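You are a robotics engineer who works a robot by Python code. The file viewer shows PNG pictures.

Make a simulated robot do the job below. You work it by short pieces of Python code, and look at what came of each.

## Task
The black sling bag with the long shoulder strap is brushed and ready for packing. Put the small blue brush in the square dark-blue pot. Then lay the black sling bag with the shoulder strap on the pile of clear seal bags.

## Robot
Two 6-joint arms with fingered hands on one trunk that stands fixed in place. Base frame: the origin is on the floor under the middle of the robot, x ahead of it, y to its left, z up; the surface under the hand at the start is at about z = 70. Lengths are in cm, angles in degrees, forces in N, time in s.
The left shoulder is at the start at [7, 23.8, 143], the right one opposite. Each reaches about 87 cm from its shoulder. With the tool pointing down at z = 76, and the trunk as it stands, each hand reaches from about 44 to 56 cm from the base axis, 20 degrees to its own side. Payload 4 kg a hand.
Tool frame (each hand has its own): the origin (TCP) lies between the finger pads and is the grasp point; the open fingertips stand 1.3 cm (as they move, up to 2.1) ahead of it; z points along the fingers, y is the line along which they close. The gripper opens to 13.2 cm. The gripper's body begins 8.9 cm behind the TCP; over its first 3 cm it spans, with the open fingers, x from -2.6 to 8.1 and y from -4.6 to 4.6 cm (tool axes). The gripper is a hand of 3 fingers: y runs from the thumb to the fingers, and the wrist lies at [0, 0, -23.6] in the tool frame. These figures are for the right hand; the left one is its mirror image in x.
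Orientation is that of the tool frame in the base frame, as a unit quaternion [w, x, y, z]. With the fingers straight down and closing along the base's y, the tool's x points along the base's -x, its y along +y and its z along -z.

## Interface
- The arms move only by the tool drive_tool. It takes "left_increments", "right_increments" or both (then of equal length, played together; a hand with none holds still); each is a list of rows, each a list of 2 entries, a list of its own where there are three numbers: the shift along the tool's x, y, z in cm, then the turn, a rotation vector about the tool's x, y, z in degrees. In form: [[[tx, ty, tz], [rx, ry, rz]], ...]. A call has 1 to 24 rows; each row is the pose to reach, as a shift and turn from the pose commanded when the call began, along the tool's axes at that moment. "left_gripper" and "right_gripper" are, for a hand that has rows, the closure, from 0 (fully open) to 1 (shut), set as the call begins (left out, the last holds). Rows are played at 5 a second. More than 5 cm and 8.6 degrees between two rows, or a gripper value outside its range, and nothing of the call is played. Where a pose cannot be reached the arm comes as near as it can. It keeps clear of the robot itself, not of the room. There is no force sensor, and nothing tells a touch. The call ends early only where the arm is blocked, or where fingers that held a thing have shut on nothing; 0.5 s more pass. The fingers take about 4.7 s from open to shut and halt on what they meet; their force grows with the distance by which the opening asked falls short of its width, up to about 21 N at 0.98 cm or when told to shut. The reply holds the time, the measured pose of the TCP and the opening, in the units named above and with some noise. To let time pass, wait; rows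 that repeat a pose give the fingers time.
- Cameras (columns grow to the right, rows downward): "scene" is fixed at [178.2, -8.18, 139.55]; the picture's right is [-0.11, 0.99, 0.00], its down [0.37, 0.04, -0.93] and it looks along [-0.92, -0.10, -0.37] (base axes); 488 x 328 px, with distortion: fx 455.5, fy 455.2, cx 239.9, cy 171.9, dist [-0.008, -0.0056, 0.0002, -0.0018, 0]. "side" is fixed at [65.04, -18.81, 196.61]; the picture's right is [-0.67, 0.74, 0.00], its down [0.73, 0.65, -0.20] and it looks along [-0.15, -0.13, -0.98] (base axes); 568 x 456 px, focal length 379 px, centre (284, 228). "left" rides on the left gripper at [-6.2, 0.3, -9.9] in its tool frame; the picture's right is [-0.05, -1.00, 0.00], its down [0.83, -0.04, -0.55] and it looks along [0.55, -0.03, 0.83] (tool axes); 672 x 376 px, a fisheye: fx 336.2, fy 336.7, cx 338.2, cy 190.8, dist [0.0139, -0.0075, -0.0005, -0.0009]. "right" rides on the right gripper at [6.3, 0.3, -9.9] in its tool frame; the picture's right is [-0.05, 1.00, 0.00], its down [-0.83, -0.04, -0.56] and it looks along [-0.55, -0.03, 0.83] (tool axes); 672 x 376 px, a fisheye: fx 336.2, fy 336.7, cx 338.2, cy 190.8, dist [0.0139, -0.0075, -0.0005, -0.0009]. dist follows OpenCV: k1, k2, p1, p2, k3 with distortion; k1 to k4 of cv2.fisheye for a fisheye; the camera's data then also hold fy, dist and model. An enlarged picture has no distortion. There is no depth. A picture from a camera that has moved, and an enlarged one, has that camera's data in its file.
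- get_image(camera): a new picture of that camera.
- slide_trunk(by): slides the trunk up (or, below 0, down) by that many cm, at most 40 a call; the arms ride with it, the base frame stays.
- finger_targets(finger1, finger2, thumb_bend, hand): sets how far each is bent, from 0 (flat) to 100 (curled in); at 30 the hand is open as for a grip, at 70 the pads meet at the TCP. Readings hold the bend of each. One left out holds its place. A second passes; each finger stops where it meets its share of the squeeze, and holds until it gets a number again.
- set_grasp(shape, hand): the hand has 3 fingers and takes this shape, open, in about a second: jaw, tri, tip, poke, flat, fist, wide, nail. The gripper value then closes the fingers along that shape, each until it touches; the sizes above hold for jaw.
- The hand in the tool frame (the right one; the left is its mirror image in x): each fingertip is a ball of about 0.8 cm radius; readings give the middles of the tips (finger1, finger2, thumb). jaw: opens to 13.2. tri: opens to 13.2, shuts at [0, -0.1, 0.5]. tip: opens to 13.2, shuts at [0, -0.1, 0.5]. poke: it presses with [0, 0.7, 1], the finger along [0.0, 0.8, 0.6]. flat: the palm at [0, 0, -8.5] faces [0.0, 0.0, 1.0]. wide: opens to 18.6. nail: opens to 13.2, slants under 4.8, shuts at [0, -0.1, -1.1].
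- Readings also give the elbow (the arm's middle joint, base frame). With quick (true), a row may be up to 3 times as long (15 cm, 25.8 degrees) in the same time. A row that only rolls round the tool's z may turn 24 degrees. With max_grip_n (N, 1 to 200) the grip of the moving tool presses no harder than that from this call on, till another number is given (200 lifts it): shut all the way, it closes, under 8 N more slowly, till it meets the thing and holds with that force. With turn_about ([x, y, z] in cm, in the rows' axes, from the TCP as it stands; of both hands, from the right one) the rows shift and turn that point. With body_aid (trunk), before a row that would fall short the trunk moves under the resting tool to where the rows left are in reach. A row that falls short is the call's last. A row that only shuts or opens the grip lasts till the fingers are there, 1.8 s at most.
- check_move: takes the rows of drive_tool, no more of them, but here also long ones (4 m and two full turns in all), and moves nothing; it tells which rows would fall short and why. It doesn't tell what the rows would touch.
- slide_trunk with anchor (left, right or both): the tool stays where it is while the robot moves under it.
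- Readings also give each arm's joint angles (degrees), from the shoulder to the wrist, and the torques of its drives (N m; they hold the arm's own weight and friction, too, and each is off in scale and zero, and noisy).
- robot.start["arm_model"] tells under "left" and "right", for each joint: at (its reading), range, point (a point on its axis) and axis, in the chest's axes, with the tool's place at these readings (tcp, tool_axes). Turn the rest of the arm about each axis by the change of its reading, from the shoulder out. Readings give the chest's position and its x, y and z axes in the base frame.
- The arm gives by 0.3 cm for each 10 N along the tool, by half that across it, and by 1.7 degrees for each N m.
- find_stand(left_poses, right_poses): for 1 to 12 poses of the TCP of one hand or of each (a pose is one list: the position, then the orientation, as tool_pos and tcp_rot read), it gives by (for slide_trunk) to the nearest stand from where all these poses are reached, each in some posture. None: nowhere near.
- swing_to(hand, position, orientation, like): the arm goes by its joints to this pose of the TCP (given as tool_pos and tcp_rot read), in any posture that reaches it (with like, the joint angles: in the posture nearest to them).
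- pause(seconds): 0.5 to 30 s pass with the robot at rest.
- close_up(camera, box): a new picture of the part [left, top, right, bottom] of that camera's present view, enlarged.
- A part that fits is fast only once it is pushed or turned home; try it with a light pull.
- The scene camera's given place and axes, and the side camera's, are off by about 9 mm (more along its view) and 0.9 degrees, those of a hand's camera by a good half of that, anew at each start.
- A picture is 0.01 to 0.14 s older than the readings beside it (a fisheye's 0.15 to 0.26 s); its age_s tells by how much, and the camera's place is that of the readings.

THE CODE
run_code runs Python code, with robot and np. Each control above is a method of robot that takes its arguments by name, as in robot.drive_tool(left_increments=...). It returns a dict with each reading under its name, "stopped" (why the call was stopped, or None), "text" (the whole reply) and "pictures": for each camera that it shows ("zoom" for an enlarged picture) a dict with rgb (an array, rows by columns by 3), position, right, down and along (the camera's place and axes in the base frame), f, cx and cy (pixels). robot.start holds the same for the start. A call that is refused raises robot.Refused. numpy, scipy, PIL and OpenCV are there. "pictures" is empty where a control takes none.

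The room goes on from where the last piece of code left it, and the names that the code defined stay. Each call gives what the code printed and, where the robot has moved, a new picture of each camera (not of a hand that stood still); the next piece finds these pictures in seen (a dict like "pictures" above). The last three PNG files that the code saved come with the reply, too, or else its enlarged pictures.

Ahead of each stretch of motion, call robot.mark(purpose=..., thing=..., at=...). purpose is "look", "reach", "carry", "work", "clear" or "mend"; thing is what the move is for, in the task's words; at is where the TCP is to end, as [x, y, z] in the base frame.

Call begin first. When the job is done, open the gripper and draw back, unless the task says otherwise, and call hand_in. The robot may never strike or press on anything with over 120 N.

Request:
begin()

```text
The code runs in /workdir/runs/start0.
t: 0.0
left_tool_pos: [54.47, 23.8, 100.1]
left_tcp_rot: [-0.001, -0.001, 1.0, 0.0]
left_gripper_width: 13.19
left_shape: jaw
left_bend: [30.0, 30.0, 30.0]
left_fingertips: [[-1.14, 7.42, 0.53], [1.26, 7.45, 0.53], [-0.04, -7.51, 0.35]]
left_joint angles: [25.9, 0.0, 0.0, 85.0, 0.0, -110.8, 90.0]
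left_joint torques: [12.47, -0.01, -1.15, 6.12, -0.01, 0.23, -0.04]
left_elbow: [23.61, 23.55, 115.33]
right_tool_pos: [35.09, -47.28, 100.1]
right_tcp_rot: [0.0, -0.001, 1.0, 0.001]
right_gripper_width: 13.22
right_shape: jaw
right_bend: [30.0, 30.0, 30.0]
right_fingertips: [[1.19, 7.45, 0.48], [-1.15, 7.43, 0.44], [0.08, -7.47, 0.32]]
right_joint angles: [-27.6, 80.4, 0.0, 110.9, 70.8, -67.6, -67.7]
right_joint torques: [4.97, 11.19, 0.72, 1.49, 0.05, -0.14, 0.0]
right_elbow: [7.2, -55.34, 136.87]
trunk travel left (down, up): [-87.6, 6.4]
chest position: [0.43, -0.24, 142.99]
chest axes: [[1.0, 0.0, -0.0021], [0.0, 1.0, 0.0011], [0.0021, -0.0011, 1.0]]
at 0 s; pictures: scene, right, left, side
```

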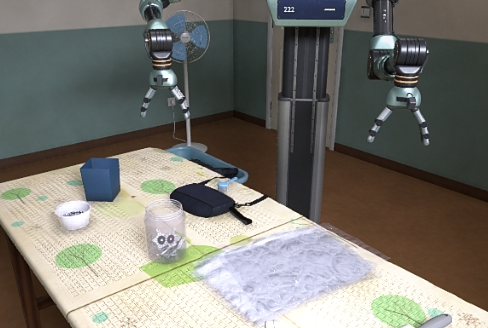

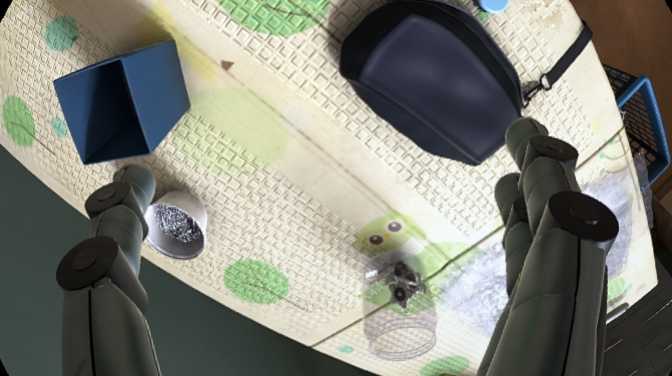

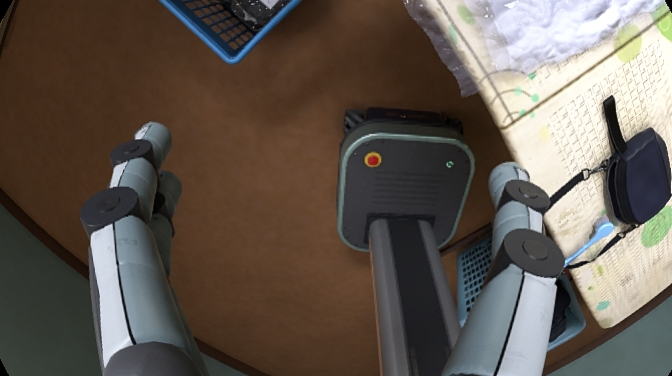

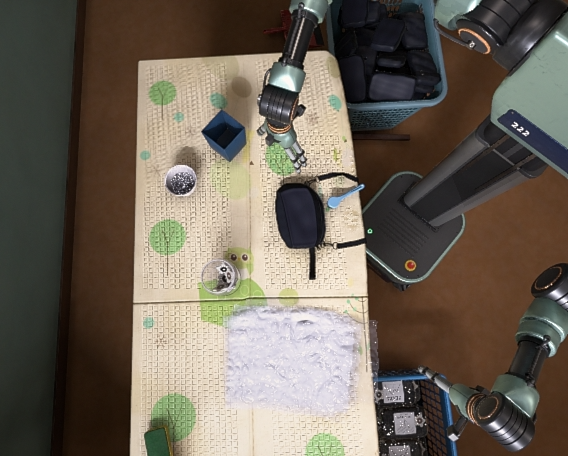

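```python
from PIL import Image
import cv2
print(robot.start.keys())
print(robot.start['arm_model'])
def save(p,name,scale=1):
    im=Image.fromarray(p['rgb'])
    if scale!=1: im=im.resize((int(im.width*scale),int(im.height*scale)),Image.LANCZOS)
    im.save(name)
def zoom(cam,box,name):
    r=robot.close_up(camera=cam,box=box)
    p=r['pictures']['zoom']
    save(p,name)
    print(name,{k:v for k,v in p.items() if k!='rgb'},p['rgb'].shape)
    return p
z1=zoom('side',[260,160,400,290],'z1.png')
z2=zoom('scene',[160,150,280,240],'z2.png')
z3=zoom('left',[520,120,672,300],'z3.png')
for k,p in robot.start['pictures'].items(): print(k,{k:v for k,v in p.items() if k!='rgb'})
```

```text
dict_keys(['stopped', 'text', 't', 'left_tool_pos', 'left_tcp_rot', 'left_gripper_width', 'left_shape', 'left_bend', 'left_fingertips', 'left_joint angles', 'left_joint torques', 'left_elbow', 'right_tool_pos', 'right_tcp_rot', 'right_gripper_width', 'right_shape', 'right_bend', 'right_fingertips', 'right_joint angles', 'right_joint torques', 'right_elbow', 'trunk travel left (down, up)', 'chest position', 'chest axes', 'pictures', 'arm_model'])
{'left': {'at': [25.87, 0.02, 0.0, 84.96, 0.02, -110.76, 90.0], 'range': [[-66.0, 170.0], [-23.0, 147.0], [0.0, 0.0], [2.0, 144.0], [-164.0, 164.0], [-115.0, 115.0], [-172.0, 172.0]], 'point': [[6.7, 16.94, 0.04], [6.7, 23.92, 0.03], [10.91, 23.92, -8.61], [23.43, 23.9, -27.47], [33.93, 23.91, -26.65], [53.96, 23.92, -18.99], [53.98, 23.91, -24.49]], 'axis': [[0.0, -1.0, 0.0011], [0.8989, 0.0005, 0.4382], [0.0, 0.0, 0.0], [0.0002, -1.0, 0.0008], [-0.9339, -0.0004, -0.3575], [0.0, -1.0, 0.0011], [-0.0033, 0.0011, 1.0]], 'slides': [False, False, False, False, False, False, False], 'tcp': [54.04, 23.89, -42.62], 'tool_axes': [[-1.0, 0.0, -0.0033], [0.0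, 1.0, -0.0011], [0.0033, -0.0011, -1.0]]}, 'right': {'at': [-27.64, 80.36, 0.0, 110.86, 70.79, -67.57, -67.68], 'range': [[-66.0, 170.0], [-23.0, 147.0], [0.0, 0.0], [2.0, 144.0], [-164.0, 164.0], [-115.0, 115.0], [-172.0, 172.0]], 'point': [[6.7, -16.63, 0.08], [6.7, -23.61, 0.08], [5.95, -33.09, -1.33], [6.87, -55.22, -6.02], [16.24, -54.44, -10.76], [34.61, -46.92, -18.89], [34.63, -46.92, -24.39]], 'axis': [[0.0, -1.0, 0.0011], [-0.8868, 0.0005, 0.4621], [0.0, 0.0, 0.0], [0.4556, -0.1665, 0.8745], [0.8562, 0.3507, -0.3793], [0.3798, -0.9251, 0.0022], [0.0031, -0.0012, -1.0]], 'slides': [False, False, False, False, False, False, False], 'tcp': [34.68, -46.94, -42.53], 'tool_axes': [[-1.0, -0.0001, -0.0031], [-0.0001, 1.0, -0.0012], [0.0031, -0.0012, -1.0]]}}
z1.png {'position': array([ 65.04, -18.81, 196.61]), 'right': array([-0.6679,  0.7442,  0.    ]), 'down': array([ 0.7297,  0.6549, -0.1964]), 'along': array([-0.1462, -0.1312, -0.9805]), 'f': 1329.9, 'cx': 122.6, 'cy': 238.5, 'age_s': 0.03} (456, 568, 3)
z2.png {'position': array([178.2 ,  -8.18, 139.55]), 'right': array([-0.1093,  0.994 ,  0.    ]), 'down': array([ 0.3682,  0.0405, -0.9289]), 'along': array([-0.9233, -0.1015, -0.3704]), 'f': 1655.3, 'cx': 316.1, 'cy': 79.6, 'age_s': 0.029} (327, 488, 3)
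z3.png {'position': array([ 60.82,  23.99, 110.08]), 'right': array([ 0.0525, -0.9986, -0.0017]), 'down': array([-0.8299, -0.0446,  0.5562]), 'along': array([-0.5554, -0.0277, -0.8311]), 'f': 658.6, 'cx': -394.4, 'cy': 270.3, 'age_s': 0.194} (672, 672, 3)
scene {'position': array([178.2 ,  -8.18, 139.55]), 'right': array([-0.1093,  0.994 ,  0.    ]), 'down': array([ 0.3682,  0.0405, -0.9289]), 'along': array([-0.9233, -0.1015, -0.3704]), 'f': 455.5, 'cx': 239.9, 'cy': 171.9, 'fy': 455.2, 'dist': array([-0.008 , -0.0056,  0.0002, -0.0018,  0.    ]), 'model': 'radial', 'age_s': 0.029}
right {'position': array([ 28.87, -46.93, 109.98]), 'right': array([0.0532, 0.9986, 0.0015]), 'down': array([ 0.8307, -0.045 ,  0.555 ]), 'along': array([ 0.5543, -0.0283, -0.8318]), 'f': 336.2, 'cx': 338.2, 'cy': 190.8, 'fy': 336.7, 'dist': array([ 0.0139, -0.0075, -0.0005, -0.0009]), 'model': 'fisheye', 'age_s': 0.21}
left {'position': array([ 60.82,  23.99, 110.08]), 'right': array([ 0.0525, -0.9986, -0.0017]), 'down': array([-0.8299, -0.0446,  0.5562]), 'along': array([-0.5554, -0.0277, -0.8311]), 'f': 336.2, 'cx': 338.2, 'cy': 190.8, 'fy': 336.7, 'dist': array([ 0.0139, -0.0075, -0.0005, -0.0009]), 'model': 'fisheye', 'age_s': 0.194}
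side {'position': array([ 65.04, -18.81, 196.61]), 'right': array([-0.6679,  0.7442,  0.    ]), 'down': array([ 0.7297,  0.6549, -0.1964]), 'along': array([-0.1462, -0.1312, -0.9805]), 'f': 379.1, 'cx': 284.0, 'cy': 228.0, 'age_s': 0.03}
at 0 s; pictures: z1.png, z2.png, z3.png
```

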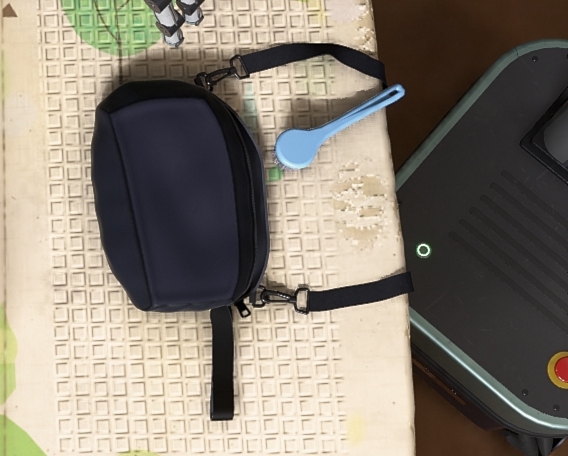

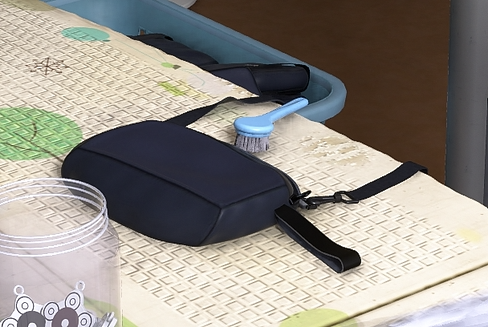

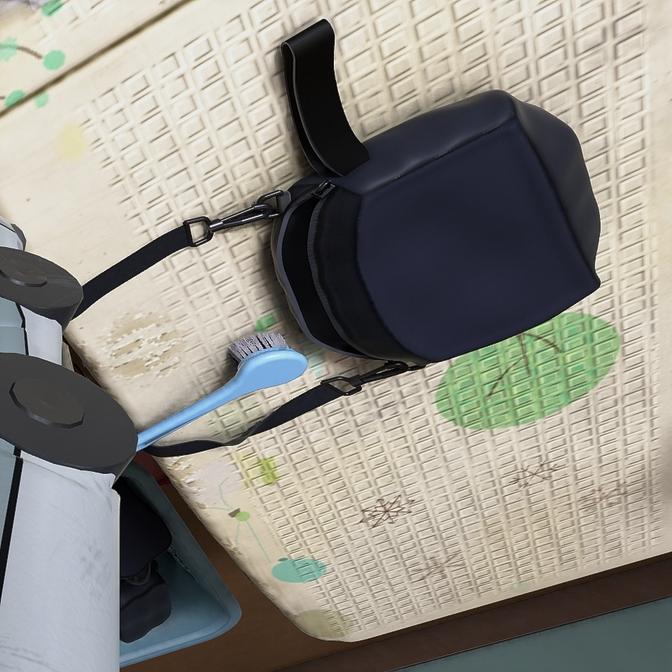

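```python
def ray(p,u,v):
    fx=p['f']; fy=p.get('fy',fx)
    x=(u-p['cx'])/fx; y=(v-p['cy'])/fy
    m=p.get('model')
    if m=='fisheye':
        K=np.array([[fx,0,p['cx']],[0,fy,p['cy']],[0,0,1.]])
        td=np.hypot(x,y); th=td; k=p['dist']
        for i in range(30):
            th=td/(1+k[0]*th**2+k[1]*th**4+k[2]*th**6+k[3]*th**8)
        s=np.sin(th)/max(td,1e-9)
        d=np.array([x*s,y*s,np.cos(th)])
    elif m=='radial':
        K=np.array([[fx,0,p['cx']],[0,fy,p['cy']],[0,0,1.]])
        q=cv2.undistortPoints(np.array([[[u,v]]],float),K,np.array(p['dist'],float))[0,0]
        d=np.array([q[0],q[1],1.])
    else: d=np.array([x,y,1.])
    D=d[0]*np.array(p['right'])+d[1]*np.array(p['down'])+d[2]*np.array(p['along'])
    return np.array(p['position'],float),D/np.linalg.norm(D)
def onz(p,u,v,z):
    o,d=ray(p,u,v); return o+d*(z-o[2])/d[2]
def tri(*obs):
    A=np.zeros((3,3));b=np.zeros(3);rs=[]
    for p,u,v in obs:
        o,d=ray(p,u,v);M=np.eye(3)-np.outer(d,d);A+=M;b+=M@o;rs.append((o,M))
    X=np.linalg.solve(A,b)
    return X.round(2),[round(float(np.linalg.norm(M@(X-o))),2) for o,M in rs]
def proj(p,X):
    q=np.array(X,float)-np.array(p['position'])
    c=np.array([q@p['right'],q@p['down'],q@p['along']])
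    fx=p['f']; fy=p.get('fy',fx);m=p.get('model')
    if m=='fisheye':
        r=np.hypot(c[0],c[1]);th=np.arctan2(r,c[2]);k=p['dist']
        td=th*(1+k[0]*th**2+k[1]*th**4+k[2]*th**6+k[3]*th**8)
        x,y=c[0]/r*td,c[1]/r*td
    else: x,y=c[0]/c[2],c[1]/c[2]
    return np.array([p['cx']+fx*x,p['cy']+fy*y])
np.set_printoptions(precision=2,suppress=True)
b1=zoom('side',[300,155,395,231],'z1.png')
b2=zoom('scene',[190,160,271,215],'z2.png')
b3=zoom('left',[540,195,652,285],'z3.png')
```

```text
z1.png {'position': array([ 65.04, -18.81, 196.61]), 'right': array([-0.67,  0.74,  0.  ]), 'down': array([ 0.73,  0.65, -0.2 ]), 'along': array([-0.15, -0.13, -0.98]), 'f': 2266.9, 'cx': -95.7, 'cy': 437.3, 'age_s': 0.03} (456, 568, 3)
z2.png {'position': array([178.2 ,  -8.18, 139.55]), 'right': array([-0.11,  0.99,  0.  ]), 'down': array([ 0.37,  0.04, -0.93]), 'along': array([-0.92, -0.1 , -0.37]), 'f': 2705.9, 'cx': 299.4, 'cy': 70.9, 'age_s': 0.029} (327, 488, 3)
z3.png {'position': array([ 60.82,  23.99, 110.08]), 'right': array([ 0.05, -1.  , -0.  ]), 'down': array([-0.83, -0.04,  0.56]), 'along': array([-0.56, -0.03, -0.83]), 'f': 940.7, 'cx': -640.6, 'cy': 132.4, 'age_s': 0.194} (672, 672, 3)
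at 0 s; pictures: z1.png, z2.png, z3.png
```

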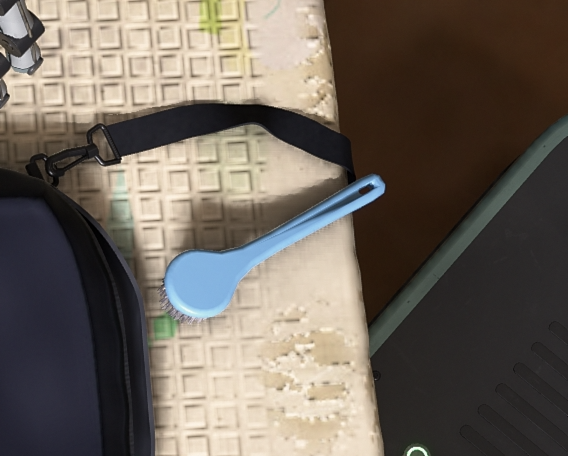

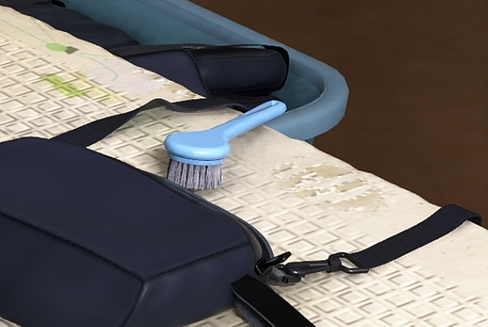

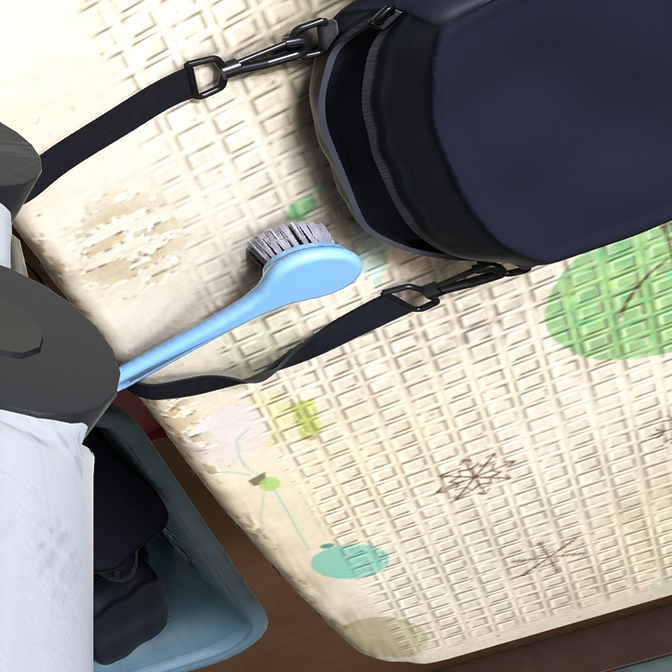

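```python
S=robot.start['pictures']
print('head',tri((b1,198,284),(b2,196,141),(b3,314,272)),tri((b1,198,284),(b2,196,141)))
print('tail',tri((b1,381,182),(b2,281,104)))
print('green',tri((b1,165,327),(b3,303,207)))
print('dring',tri((z1,302,300),(b2,350,263),(b3,205,77)))
print('dring2',tri((b1,101,144),(b3,412,297)))
print('loop end',tri((z1,222,418),(z2,349,258),(z3,306,32)))
p1=zoom('side',[180,95,275,171],'z1.png')
p2=zoom('scene',[60,148,150,208],'z2.png')
p3=zoom('right',[30,15,220,185],'z3.png')
```

```text
head (array([ 29.01, -29.56,  73.43]), [0.69, 1.91, 1.41]) (array([ 29.75, -29.75,  75.19]), [1.02, 1.02])
tail (array([ 17.49, -26.05,  72.76]), [0.99, 0.99])
green (array([ 31.42, -29.01,  69.6 ]), [0.2, 0.2])
dring (array([ 39.29, -19.36,  71.03]), [0.49, 1.57, 1.22])
dring2 (array([ 25.6 , -38.94,  69.92]), [0.17, 0.17])
loop end (array([ 52.88, -17.74,  71.76]), [0.52, 1.79, 1.4])
z1.png {'position': array([ 65.04, -18.81, 196.61]), 'right': array([-0.67,  0.74,  0.  ]), 'down': array([ 0.73,  0.65, -0.2 ]), 'along': array([-0.15, -0.13, -0.98]), 'f': 2266.9, 'cx': 621.8, 'cy': 796.0, 'age_s': 0.03} (456, 568, 3)
z2.png {'position': array([178.2 ,  -8.18, 139.55]), 'right': array([-0.11,  0.99,  0.  ]), 'down': array([ 0.37,  0.04, -0.93]), 'along': array([-0.92, -0.1 , -0.37]), 'f': 2471.5, 'cx': 975.4, 'cy': 130.6, 'age_s': 0.029} (327, 488, 3)
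z3.png {'position': array([ 28.87, -46.93, 109.98]), 'right': array([0.05, 1.  , 0.  ]), 'down': array([ 0.83, -0.04,  0.56]), 'along': array([ 0.55, -0.03, -0.83]), 'f': 584.1, 'cx': 885.8, 'cy': 593.3, 'age_s': 0.21} (672, 672, 3)
at 0 s; pictures: z1.png, z2.png, z3.png
```

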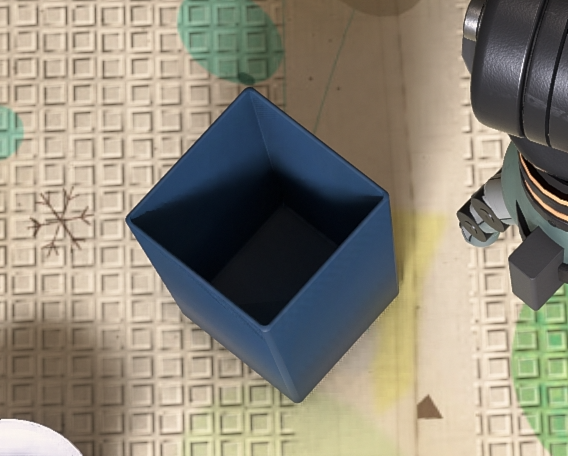

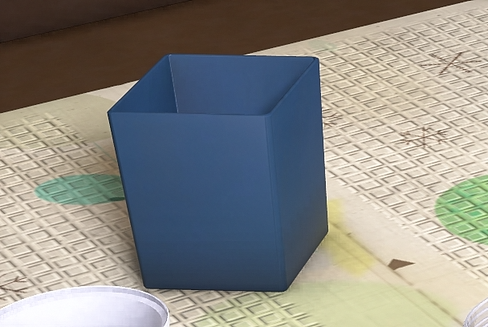

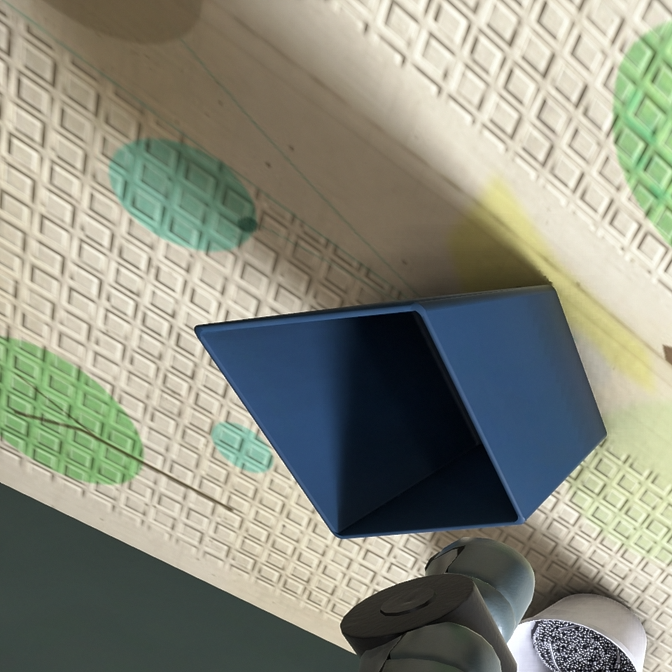

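```python
f1=zoom('scene',[120,60,210,130],'z1.png')
f2=zoom('scene',[355,85,445,155],'z2.png')
f3=zoom('side',[235,100,330,176],'z3.png')
from scipy.spatial.transform import Rotation as Rot
def Rq(q): return Rot.from_quat([q[1],q[2],q[3],q[0]]).as_matrix()
def tips(r,h):
    R=Rq(r[h+'_tcp_rot']);return [np.array(r[h+'_tool_pos'])+R@np.array(t) for t in r[h+'_fingertips']]
for t in tips(robot.start,'right'): print(t,proj(f1,t),proj(f3,t),proj(S['right'],t))
for t in tips(robot.start,'left'): print(t,proj(f2,t),proj(S['side'],t),proj(S['left'],t))
```

```text
z1.png {'position': array([178.2 ,  -8.18, 139.55]), 'right': array([-0.11,  0.99,  0.  ]), 'down': array([ 0.37,  0.04, -0.93]), 'along': array([-0.92, -0.1 , -0.37]), 'f': 2126.6, 'cx': 593.3, 'cy': 523.0, 'age_s': 0.029} (327, 488, 3)
z2.png {'position': array([178.2 ,  -8.18, 139.55]), 'right': array([-0.11,  0.99,  0.  ]), 'down': array([ 0.37,  0.04, -0.93]), 'along': array([-0.92, -0.1 , -0.37]), 'f': 2121.4, 'cx': -504.5, 'cy': 406.4, 'age_s': 0.029} (327, 488, 3)
z3.png {'position': array([ 65.04, -18.81, 196.61]), 'right': array([-0.67,  0.74,  0.  ]), 'down': array([ 0.73,  0.65, -0.2 ]), 'along': array([-0.15, -0.13, -0.98]), 'f': 2266.9, 'cx': 293.0, 'cy': 766.1, 'age_s': 0.03} (456, 568, 3)
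[ 33.89 -39.83  99.63] [372.72 279.16] [407.33 379.68] [532.87 140.47]
[ 36.23 -39.85  99.67] [365.63 287.36] [372.77 415.79] [520.11 192.56]
[ 35.02 -54.75  99.77] [163.64 275.55] [147.06 190.59] [151.45 185.7 ]
[55.59 31.22 99.57] [394.73 296.78] [467.48 417.34] [143.98 143.14]
[53.19 31.25 99.57] [383.8  283.79] [473.59 409.33] [156.5  194.64]
[54.52 16.29 99.75] [130.35 279.3 ] [420.72 369.64] [520.48 186.41]
at 0 s; pictures: z1.png, z2.png, z3.png
```

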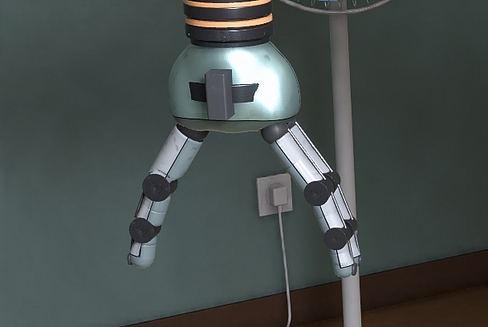

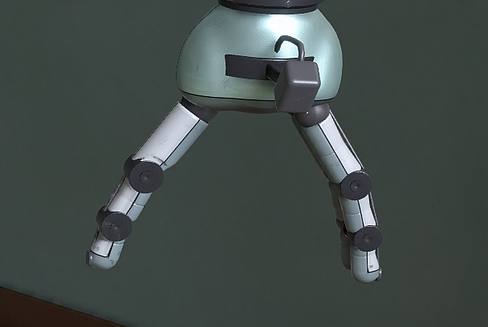

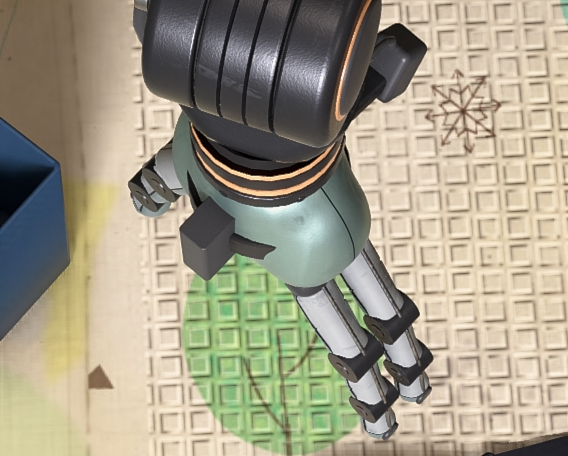

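```python
g1=zoom('side',[205,285,395,437],'z1.png')
g2=zoom('scene',[180,205,400,328],'z2.png')
g3=zoom('right',[320,0,610,190],'z3.png')
```

```text
z1.png {'position': array([ 65.04, -18.81, 196.61]), 'right': array([-0.67,  0.74,  0.  ]), 'down': array([ 0.73,  0.65, -0.2 ]), 'along': array([-0.15, -0.13, -0.98]), 'f': 1133.4, 'cx': 236.2, 'cy': -169.6, 'age_s': 0.03} (456, 568, 3)
z2.png {'position': array([178.2 ,  -8.18, 139.55]), 'right': array([-0.11,  0.99,  0.  ]), 'down': array([ 0.37,  0.04, -0.93]), 'along': array([-0.92, -0.1 , -0.37]), 'f': 1006.9, 'cx': 132.3, 'cy': -46.2, 'age_s': 0.029} (327, 488, 3)
z3.png {'position': array([ 28.87, -46.93, 109.98]), 'right': array([0.05, 1.  , 0.  ]), 'down': array([ 0.83, -0.04,  0.56]), 'along': array([ 0.55, -0.03, -0.83]), 'f': 522.1, 'cx': 31.6, 'cy': 560.8, 'age_s': 0.21} (672, 672, 3)
at 0 s; pictures: z1.png, z2.png, z3.png
```

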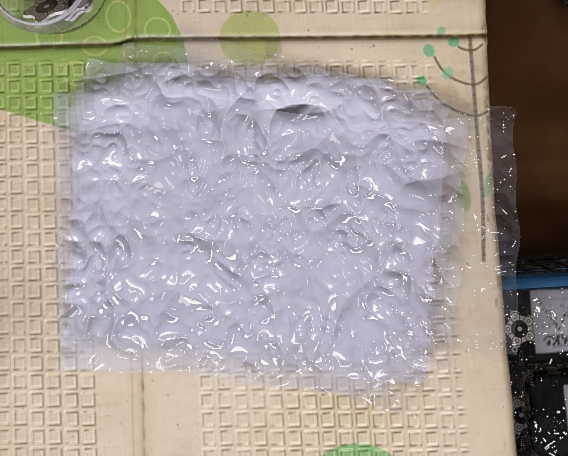

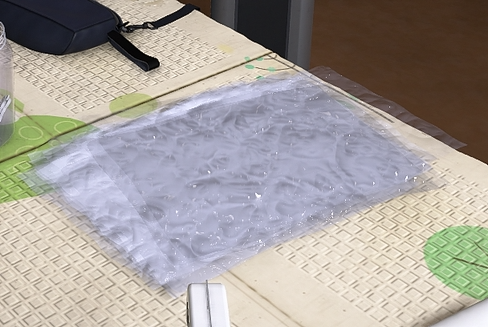

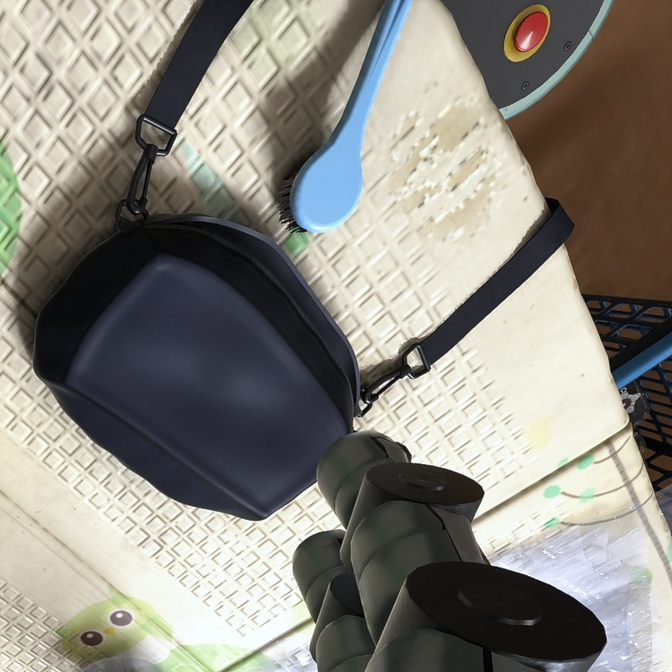

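```python
from scipy.optimize import least_squares
CAM={}
def tag(cam,*ps):
    for p in ps: p['cam']=cam
tag('side',z1,b1,p1,f3,g1,S['side']);tag('scene',z2,b2,p2,f1,f2,g2,S['scene']);tag('left',z3,b3,S['left']);tag('right',p3,g3,S['right'])
cams=['side','scene','left','right']
def corr(p,c=None):
    c=CAM[p['cam']] if c is None else c
    M=np.array([p['right'],p['down'],p['along']],float).T
    M2=M@Rot.from_rotvec(np.radians(c[3:])).as_matrix()
    q=dict(p);q['position']=np.array(p['position'])+M@c[:3];q['right'],q['down'],q['along']=M2.T
    return q
rt=tips(robot.start,'right');lt=tips(robot.start,'left')
known=[(rt[2],f1,143,258),(rt[1],f1,343,267),(lt[2],f2,104,258),(lt[0],f2,366,271),
       (rt[2],f3,151,198),(rt[0],f3,413,388),(rt[1],f3,380,423),
       (rt[0],S['right'],527,138),(rt[1],S['right'],514,191),(rt[2],S['right'],136,185)][:7]
F={
'head':[(b1,198,284),(b2,196,141),(b3,314,272),(g3,327,196)],
'tail':[(b1,381,182),(b2,281,104)],
'green':[(b1,165,327),(b3,303,207),(g3,296,241)],
'dring':[(z1,302,300),(b2,350,263),(b3,205,77),(g3,416,361)],
'dring2':[(b1,101,144),(b3,412,297),(g3,155,135)],
'loop':[(z1,222,418),(z2,349,258),(z3,306,32)],
'p--':[(p1,248,87),(p2,167,55),(p3,196,327)],
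'p+-':[(p1,126,220),(p2,108,112),(p3,336,537)],
'p++':[(p1,267,329),(p2,268,116),(p3,524,523)],
'p-+':[(p1,388,193),(p2,318,57),(p3,419,306)],
'pb++':[(p1,298,403),(p2,286,291),(p3,606,438)],
'pb-+':[(p1,399,287),(p2,328,230),(p3,553,286)],
'triangle':[(p1,429,407),(p2,400,264),(S['right'],227,65)],
'dot':[(p1,245,77),(p3,247,224)],
'snow':[(f3,463,111),(z3,388,511),(b3,474,476),(z2,48,65)],
'teal1':[(g1,421,80),(g3,550,521)],
'teal2':[(g1,428,50),(g3,551,492),(g2,250,62)],
'yellow':[(z1,359,431),(g3,540,431),(z3,72,140)],
}
ontable=['green','pb++','pb-+','triangle','dot','snow','teal1','teal2','yellow']
def bundle():
    names=list(F)
    X0=np.concatenate([tri(*F[n])[0] for n in names])
    def res(x):
        cc={c:x[6*i:6*i+6] for i,c in enumerate(cams)};zt=x[24];P=x[25:].reshape(-1,3);r=[]
        for c in cams:
            s=1 if c in('side','scene') else .55
            r+=list(cc[c]/(s*np.array([.5,.5,.9,.55,.55,.55])))
        def e(X,p,u,v,sig):
            o,d=ray(corr(p,cc[p['cam']]),u,v);w=X-o;return list((w-d*(w@d))/sig)
        for X,p,u,v in known: r+=e(X,p,u,v,.2)
        for n,X in zip(names,P):
            for p,u,v in F[n]: r+=e(X,p,u,v,.15)
            if n in ontable: r.append((X[2]-zt)/.1)
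        return np.array(r)
    s=least_squares(res,np.concatenate([np.zeros(24),[70],X0]),loss='soft_l1')
    x=s.x
    for i,c in enumerate(cams): CAM[c]=x[6*i:6*i+6];print(c,CAM[c])
    print('table',x[24],'cost',s.cost)
    for n in names: print(n,tri(*[(corr(p),u,v) for p,u,v in F[n]]))
    return x[24]
ZT=bundle()
def T(*obs): return tri(*[(corr(p),u,v) for p,u,v in obs])
def Z(p,u,v,z): return onz(corr(p),u,v,z)
```

```text
side [-0.08 -0.13 -0.31  0.09 -0.12  0.15]
scene [ 0.16 -0.02 -0.62 -0.58  0.48  0.44]
left [ 0.14  0.44 -0.32 -0.11  0.2   0.16]
right [ 0.29  0.05  0.16  0.09  0.24 -0.1 ]
table 70.41169041760811 cost 14.4586041276505
head (array([ 28.97, -29.35,  73.04]), [0.02, 0.1, 0.1, 0.06])
tail (array([ 16.41, -25.57,  70.41]), [0.02, 0.02])
green (array([ 31.36, -29.4 ,  70.32]), [0.07, 0.04, 0.06])
dring (array([ 39.25, -19.22,  70.51]), [0.09, 0.15, 0.1, 0.06])
dring2 (array([ 25.6 , -39.16,  70.86]), [0.06, 0.02, 0.04])
loop (array([ 52.89, -17.71,  71.17]), [0.06, 0.2, 0.16])
p-- (array([ 31.98, -76.35,  82.6 ]), [0.08, 0.06, 0.08])
p+- (array([ 42.11, -75.94,  82.65]), [0.11, 0.03, 0.08])
p++ (array([ 41.71, -65.83,  82.65]), [0.08, 0.05, 0.07])
p-+ (array([ 31.58, -66.26,  82.71]), [0.01, 0.03, 0.02])
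pb++ (array([ 41.35, -66.26,  70.42]), [0.07, 0.08, 0.12])
pb-+ (array([ 32.03, -66.7 ,  70.4 ]), [0.09, 0.02, 0.08])
triangle (array([ 36.35, -60.35,  70.19]), [0.07, 0.03, 0.06])
dot (array([ 28.1 , -83.24,  70.02]), [0.03, 0.03])
snow (array([  9.28, -55.42,  70.51]), [0.0, 0.06, 0.07, 0.02])
teal1 (array([53.47, -2.66, 70.4 ]), [0.02, 0.02])
teal2 (array([50.5 , -4.14, 70.68]), [0.07, 0.08, 0.13])
yellow (array([45.25, -7.35, 70.36]), [0.15, 0.08, 0.18])
at 0 s; pictures: none, as the robot has not moved
```

```python
h1=zoom('side',[255,170,350,260],'z1.png');h2=zoom('scene',[165,172,246,226],'z2.png');h3=zoom('left',[590,110,672,240],'z3.png')
tag('side',h1);tag('scene',h2);tag('left',h3)
def gam(p,name,g=0.55,s=2):
    a=(255*(p['rgb']/255.)**g).astype(np.uint8)
    im=Image.fromarray(a);im.resize((int(im.width*s),int(im.height*s)),Image.LANCZOS).save(name)
gam(h1,'z1.png');gam(h2,'z2.png');gam(h3,'z3.png',s=1)
print('A',T((z1,109,111),(z2,82,146),(z3,597,284),(g3,66,387)))
print('B',T((z1,151,307),(z2,224,209),(z3,516,117),(g3,263,517)))
print('edge',Z(b1,325,0,70.35),Z(b1,384,455,70.35),Z(g1,487,35,70.35),Z(g1,514,455,70.35))
print('pile',[Z(g1,u,v,71) for u,v in[(75,70),(450,85),(425,385),(65,365),(255,225)]])
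```

```text
z1.png {'position': array([ 65.04, -18.81, 196.61]), 'right': array([-0.67,  0.74,  0.  ]), 'down': array([ 0.73,  0.65, -0.2 ]), 'along': array([-0.15, -0.13, -0.98]), 'f': 1921.0, 'cx': 190.3, 'cy': 293.9, 'age_s': 0.03} (456, 568, 3)
z2.png {'position': array([178.2 ,  -8.18, 139.55]), 'right': array([-0.11,  0.99,  0.  ]), 'down': array([ 0.37,  0.04, -0.93]), 'along': array([-0.92, -0.1 , -0.37]), 'f': 2744.9, 'cx': 450.9, 'cy': 0.4, 'age_s': 0.029} (327, 488, 3)
z3.png {'position': array([ 60.82,  23.99, 110.08]), 'right': array([ 0.05, -1.  , -0.  ]), 'down': array([-0.83, -0.04,  0.56]), 'along': array([-0.56, -0.03, -0.83]), 'f': 1038.0, 'cx': -958.3, 'cy': 415.6, 'age_s': 0.194} (672, 672, 3)
A (array([ 38.56, -44.68,  74.36]), [0.31, 0.22, 0.09, 0.22])
B (array([ 49.7 , -29.34,  74.07]), [0.15, 0.23, 0.26, 0.08])
edge [  9.89 -35.22  70.35] [ 28.8  -15.18  70.35] [44.95 -0.36 70.35] [75.93 28.54 70.35]
pile [array([ 77.79, -31.48,  71.  ]), array([51.86, -0.07, 71.  ]), array([76.84, 17.29, 71.  ]), array([100.21, -11.71,  71.  ]), array([76.76, -6.22, 71.  ])]
at 0 s; pictures: z1.png, z2.png, z3.png
```

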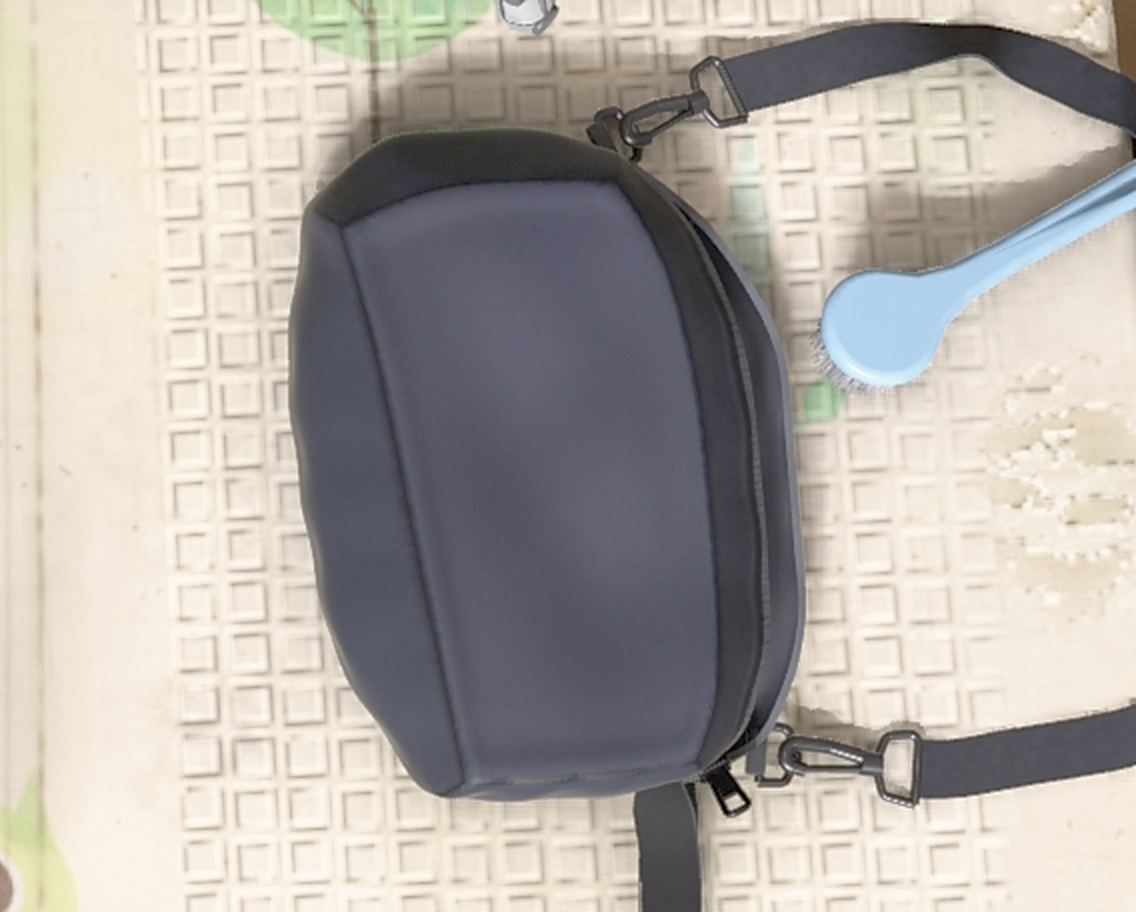

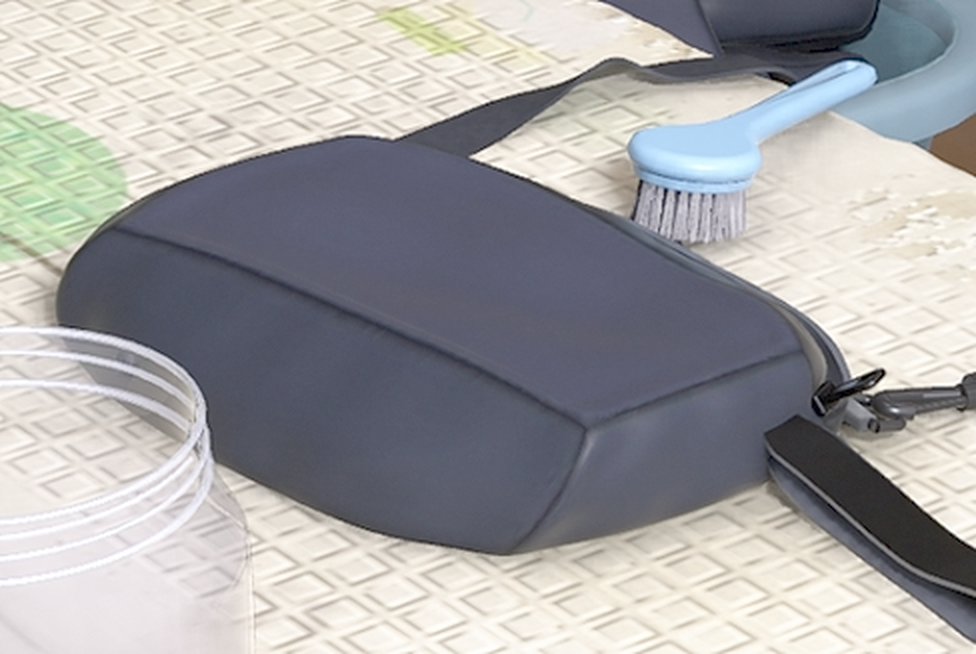

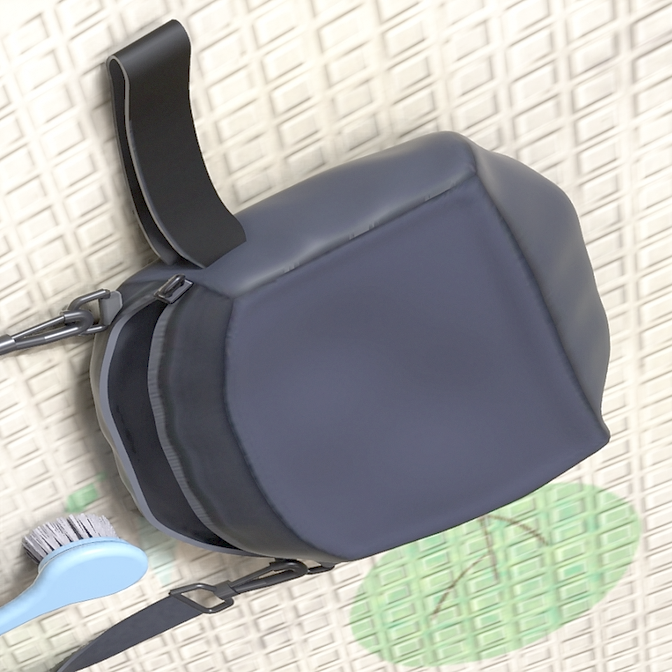

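```python
e1=Z(z1,411,282,70.4);e2=Z(z1,384,72,70.4);print(e1,e2)
for e in(e1,e2,(e1+e2)/2):
    print([proj(corr(S['left']),[e[0],e[1],z]).round() for z in(70,60,50,40,30,20)])
k1=zoom('left',[420,150,600,330],'z1.png');tag('left',k1);gam(k1,'z1.png',s=1.5)
```

```text
[ 30.89 -12.61  70.4 ] [ 16.27 -28.05  70.4 ]
[array([539., 211.]), array([516., 180.]), array([497., 156.]), array([481., 136.]), array([467., 121.]), array([456., 108.])]
[array([567., 267.]), array([548., 237.]), array([531., 211.]), array([516., 189.]), array([502., 171.]), array([490., 155.])]
[array([555., 242.]), array([534., 211.]), array([516., 186.]), array([500., 165.]), array([486., 147.]), array([474., 132.])]
z1.png {'position': array([ 60.82,  23.99, 110.08]), 'right': array([ 0.05, -1.  , -0.  ]), 'down': array([-0.83, -0.04,  0.56]), 'along': array([-0.56, -0.03, -0.83]), 'f': 827.8, 'cx': -206.5, 'cy': 166.1, 'age_s': 0.194} (672, 672, 3)
at 0 s; pictures: z1.png
```

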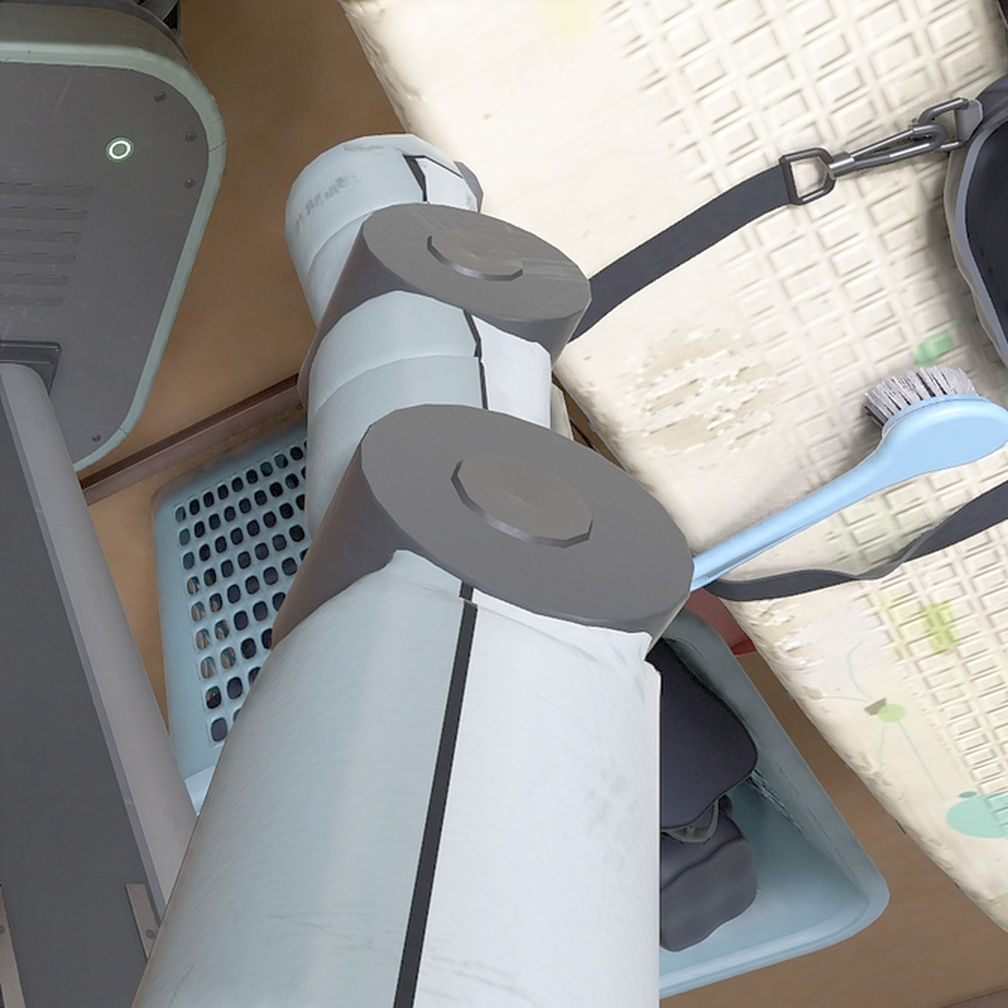

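```python
from scipy.spatial.transform import Slerp
print('bag edge',[Z(h1,u/2,v/2,71.3) for u,v in[(640,165),(700,222),(750,290),(780,345),(795,430),(803,560),(797,680)]])
def qR(R):
    q=Rot.from_matrix(R).as_quat();return [float(q[3]),float(q[0]),float(q[1]),float(q[2])]
R0=np.diag([-1.,1,-1])
def Rz(a): return Rot.from_euler('z',a,degrees=True).as_matrix()
def Ry(a): return Rot.from_euler('y',a,degrees=True).as_matrix()
def Rx(a): return Rot.from_euler('x',a,degrees=True).as_matrix()
def ori(yaw,out=0): # fingers lean outward (along yaw) by out
    return Rz(yaw)@Ry(-out)@R0
cmd={'right':(np.array(robot.start['right_tool_pos']),Rq(robot.start['right_tcp_rot'])),'left':(np.array(robot.start['left_tool_pos']),Rq(robot.start['left_tcp_rot']))}
def path(start,wps,step=3.5,astep=7.,blend=0.35,ease=True):
    """smooth poses through way points (corners rounded)"""
    P=[np.array(start[0],float)]+[np.array(w[0],float) for w in wps];Rs=Rot.from_matrix([start[1]]+[w[1] for w in wps])
    L=[max(np.linalg.norm(P[i+1]-P[i])/step,np.degrees((Rs[i+1]*Rs[i].inv()).magnitude())/astep,1e-3) for i in range(len(P)-1)]
    s=np.concatenate([[0],np.cumsum(L)]);sl=Slerp(s,Rs);P=np.array(P)
    def at(t):
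        t=np.clip(t,0,s[-1]);return np.array([np.interp(t,s,P[:,k]) for k in range(3)]).T,sl(t)
    n=int(np.ceil(s[-1]))+(1 if ease else 0)
    w=np.ones(n)
    if ease and n>2: w[0]=w[-1]=.5
    ts=np.cumsum(w)/w.sum()*s[-1];out=[]
    for t in ts:
        h=min(blend*min(L) if len(L)>1 else 0,t,s[-1]-t);h=max(h,0)
        p,r=at(np.linspace(t-h,t+h,9));out.append((p.mean(0),r.mean().as_matrix()))
    return out
def rows(start,poses):
    p0,Ra=start
    return [[(Ra.T@(p-p0)).round(3).tolist(),np.degrees(Rot.from_matrix(Ra.T@R).as_rotvec()).round(3).tolist()] for p,R in poses]
last=None
def show(r,h):
    print('t',r['t'],'stopped',r['stopped'],'pos',r[h+'_tool_pos'],'rot',r[h+'_tcp_rot'],'w',r[h+'_gripper_width'],'bend',r[h+'_bend'],'tips',r[h+'_fingertips'],'q',r[h+'_joint angles'],'tau',r[h+'_joint torques'],'chest',r['chest position'])
def play(h,poses,grip=None,**kw):
    global last
    for i in range(0,len(poses),24):
        ch=poses[i:i+24];a={h+'_increments':rows(cmd[h],ch)}
        if grip is not None and i==0:a[h+'_gripper']=grip
        r=robot.drive_tool(**a,**kw);last=r
        if r['stopped']:
            cmd[h]=(np.array(r[h+'_tool_pos']),Rq(r[h+'_tcp_rot']));print(r['text']);return r
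        cmd[h]=ch[-1]
    show(r,h);return r
def go(h,wps,grip=None,step=3.5,astep=7.,blend=.35,**kw): return play(h,path(cmd[h],wps,step,astep,blend),grip,**kw)
def chk(h,wps):
    r=robot.check_move(**{h+'_increments':rows(cmd[h],[(np.array(p,float),R) for p,R in wps])});print(r['text'])
Hd=np.array([28.97,-29.35,72.6]);Rg=ori(-16.7,-3)
chk('right',[(Hd+[0,0,9],Rg),(Hd,Rg),(Hd+[0,0,15],Rg),([37,-71,100],ori(-42.6,56)),([37,-71,84],ori(-42.6,56))])
```

```text
bag edge [array([ 29.48, -39.28,  71.3 ]), array([ 29.64, -36.43,  71.3 ]), array([ 30.33, -33.6 ,  71.3 ]), array([ 31.12, -31.58,  71.3 ]), array([ 33.02, -29.28,  71.3 ]), array([ 36.24, -26.18,  71.3 ]), array([ 39.46, -23.68,  71.3 ])]
right hand would fall short: row 4, 5 (row 4: the arm can't take that pose from this posture; short by 21.4 cm and 31.0 degrees; another posture of the arm reaches the last pose; with body_aid the robot looks for a place from which the rows are in reach)
right fingertips at the last pose, as now bent (base frame): [[41.6, -65.2, 83.0], [42.6, -66.1, 85.0], [31.9, -76.6, 84.1]]
at 0 s; pictures: scene, side
```

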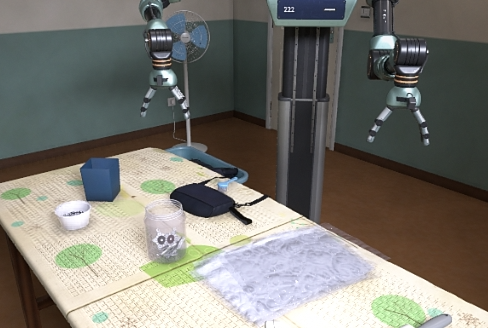

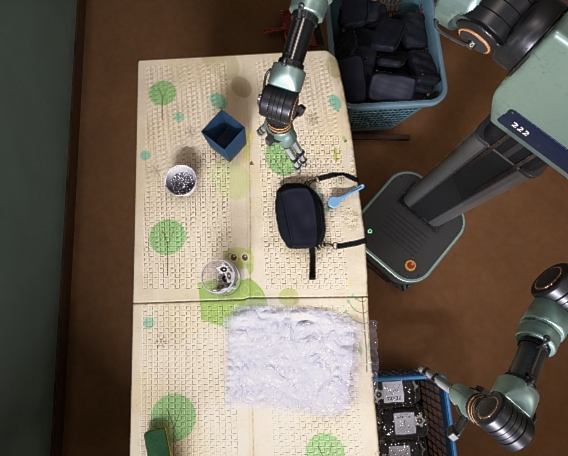

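```python
AM=robot.start['arm_model'];CH=np.array(robot.start['chest position']);CA=np.array(robot.start['chest axes']).T
def fk(h,q,dz=0,full=False):
    m=AM[h];R=np.eye(3);t=np.zeros(3);pts=[]
    for i in range(7):
        a=np.array(m['axis'][i]);p=np.array(m['point'][i]);pts.append(R@p+t)
        if i==2: continue
        Ri=Rot.from_rotvec(a/np.linalg.norm(a)*np.radians(q[i]-m['at'][i])).as_matrix()
        t=t+R@(p-Ri@p);R=R@Ri
    P=CH+[0,0,dz]+CA@(R@np.array(m['tcp'])+t);Q=CA@R@np.array(m['tool_axes']).T
    return (P,Q,[CH+[0,0,dz]+CA@x for x in pts]) if full else (P,Q)
IDX=[0,1,3,4,5,6]
def ik(h,p,R,q0,dz=0):
    rg=np.array(AM[h]['range'])[IDX]
    def f(x):
        q=np.zeros(7);q[IDX]=x;P,Q=fk(h,q,dz)
        return np.concatenate([P-p,20*Rot.from_matrix(Q@R.T).as_rotvec()])
    s=least_squares(f,np.clip(np.array(q0,float)[IDX],rg[:,0]+.01,rg[:,1]-.01),bounds=(rg[:,0],rg[:,1]),max_nfev=40)
    q=np.zeros(7);q[IDX]=s.x;return q,np.linalg.norm(s.fun)
def sim(h,poses,q0,dz=0,every=1):
    q=q0
    for i,(p,R) in enumerate(poses):
        q,e=ik(h,p,R,q,dz)
        if i%every==0 or i==len(poses)-1 or e>.1: print(i,p.round(1),q.round(0),round(e,2))
    return q
q0=robot.start['right_joint angles'];print(fk('right',q0))
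qg=sim('right',path(cmd['right'],[(Hd+[0,0,9],Rg),(Hd,Rg)]),q0,every=2)
qq=sim('right',path((Hd,Rg),[(Hd+[0,0,8],Rg),([33,-55,97],ori(-35,25)),([37,-71,99],ori(-42.6,56)),([37,-71,84],ori(-42.6,56))]),qg)
```

```text
(array([ 35.04, -47.12, 100.38]), array([[-1., -0.,  0.],
       [-0.,  1., -0.],
       [-0., -0., -1.]]))
0 [ 34.7 -46.2  99. ] [-24.  71.   0. 111.  65. -74. -69.] 0.0
2 [ 33.2 -41.8  94.5] [-20.  51.   0. 112.  48. -85. -68.] 0.0
4 [ 31.7 -37.5  90. ] [-19.  35.   0. 110.  34. -89. -69.] 0.0
6 [ 30.2 -33.1  85.5] [-20.  22.   0. 107.  21. -88. -71.] 0.0
8 [ 29.1 -29.7  80.5] [-19.  12.   0.  99.  12. -83. -72.] 0.0
10 [ 29.  -29.4  74.2] [-15.   9.   0.  85.  10. -72. -74.] 0.0
11 [ 29.  -29.4  72.6] [-14.   8.   0.  80.  10. -69. -75.] 0.0
0 [ 29.  -29.4  74.3] [-15.   9.   0.  85.  10. -72. -74.] 0.0
1 [ 29.  -29.4  77.6] [-18.  10.   0.  93.  11. -78. -73.] 0.0
2 [ 29.1 -30.2  80.5] [-20.  13.   0. 100.  13. -82. -71.] 0.0
3 [ 29.5 -32.5  82.6] [-22.  18.   0. 104.  16. -82. -67.] 0.0
4 [ 29.9 -35.3  84.4] [-24.  25.   0. 107.  20. -79. -62.] 0.0
5 [ 30.3 -38.1  86.2] [-27.  32.   0. 110.  24. -76. -56.] 0.0
6 [ 30.8 -40.8  88. ] [-30.  40.   0. 112.  28. -71. -49.] 0.0
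7 [ 31.2 -43.6  89.7] [-34.  50.   0. 113.  31. -65. -41.] 0.0
8 [ 31.7 -46.4  91.5] [-39.  62.   0. 114.  33. -57. -30.] 0.0
9 [ 32.1 -49.2  93.3] [-50.  81.   0. 115.  32. -45.  -9.] 0.0
10 [ 32.5 -52.   95.1] [-54.  90.   0. 114.  28. -42.   5.] 1.39
11 [ 33.  -54.9  96.6] [-54.  90.   0. 112.  24. -44.   9.] 2.64
12 [ 33.8 -58.   97.4] [-55.  90.   0. 109.  14. -44.  18.] 3.09
13 [ 34.6 -61.3  97.8] [-58.  90.   0. 106.   2. -43.  30.] 2.88
14 [ 35.4 -64.5  98.2] [-61.  90.   0. 102. -10. -42.  41.] 2.3
15 [ 36.2 -67.7  98.6] [-62.  90.   0.  97. -19. -42.  51.] 1.38
16 [ 36.8 -70.2  98.2] [-59.  85.   0.  93. -25. -39.  52.] 0.0
17 [ 37.  -71.   95.7] [-42.  66.   0.  86. -25. -31.  29.] 0.0
18 [ 37.  -71.   92.4] [-33.  56.   0.  79. -28. -25.  20.] 0.0
19 [ 37. -71.  89.] [-26.  49.   0.  71. -34. -20.  17.] 0.0
20 [ 37.  -71.   85.7] [-19.  43.   0.  61. -47. -15.  23.] 0.0
21 [ 37. -71.  84.] [-16.  40.   0.  56. -58. -13.  31.] 0.0
at 0 s; pictures: none, as the robot has not moved
```

```python
PC=np.array([36.85,-71.1,0]);dd=np.array([np.cos(np.radians(-42.6)),np.sin(np.radians(-42.6)),0])
wp=[(Hd+[0,0,8],Rg),([36,-52,92],ori(-28,8)),(PC+6.5*dd+[0,0,95.5],ori(-42.6,30)),(PC+2.5*dd+[0,0,89.5],ori(-42.6,45)),(PC+[0,0,84],ori(-42.6,56))]
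qq=sim('right',path((Hd,Rg),wp),qg,every=2)
chk('right',[(Hd+[0,0,9],Rg),(Hd,Rg)]+wp)
```

```text
0 [ 29.  -29.4  74.3] [-15.   9.   0.  85.  10. -72. -74.] 0.0
2 [ 29.2 -30.2  80.7] [-19.  13.   0. 100.  13. -83. -71.] 0.0
4 [ 31.  -35.8  83.8] [-20.  25.   0. 103.  23. -82. -65.] 0.0
6 [ 32.8 -41.7  86.8] [-20.  38.   0. 103.  34. -77. -59.] 0.0
8 [ 34.6 -47.6  89.8] [-22.  51.   0. 101.  45. -71. -54.] 0.0
10 [ 36.4 -53.8  92.3] [-23.  62.   0.  96.  53. -62. -52.] 0.0
12 [ 38.  -60.4  93.2] [-24.  67.   0.  89.  56. -53. -52.] 0.0
14 [ 39.6 -67.   94.2] [-21.  67.   0.  79.  57. -47. -56.] 0.0
16 [ 41.2 -73.6  95.2] [-12.  64.   0.  67.  57. -43. -63.] 0.0
18 [ 39.7 -73.7  91.5] [-19.  58.   0.  68.  35. -26. -44.] 0.0
20 [ 37.4 -71.6  85.6] [-18.  44.   0.  61. -29. -14.   6.] 0.0
21 [ 36.8 -71.1  84. ] [-16.  40.   0.  56. -59. -13.  31.] 0.0
every row is in reach
right fingertips at the last pose, as now bent (base frame): [[41.5, -65.3, 83.0], [42.4, -66.2, 85.0], [31.8, -76.7, 84.1]]
at 0 s; pictures: scene, side
```

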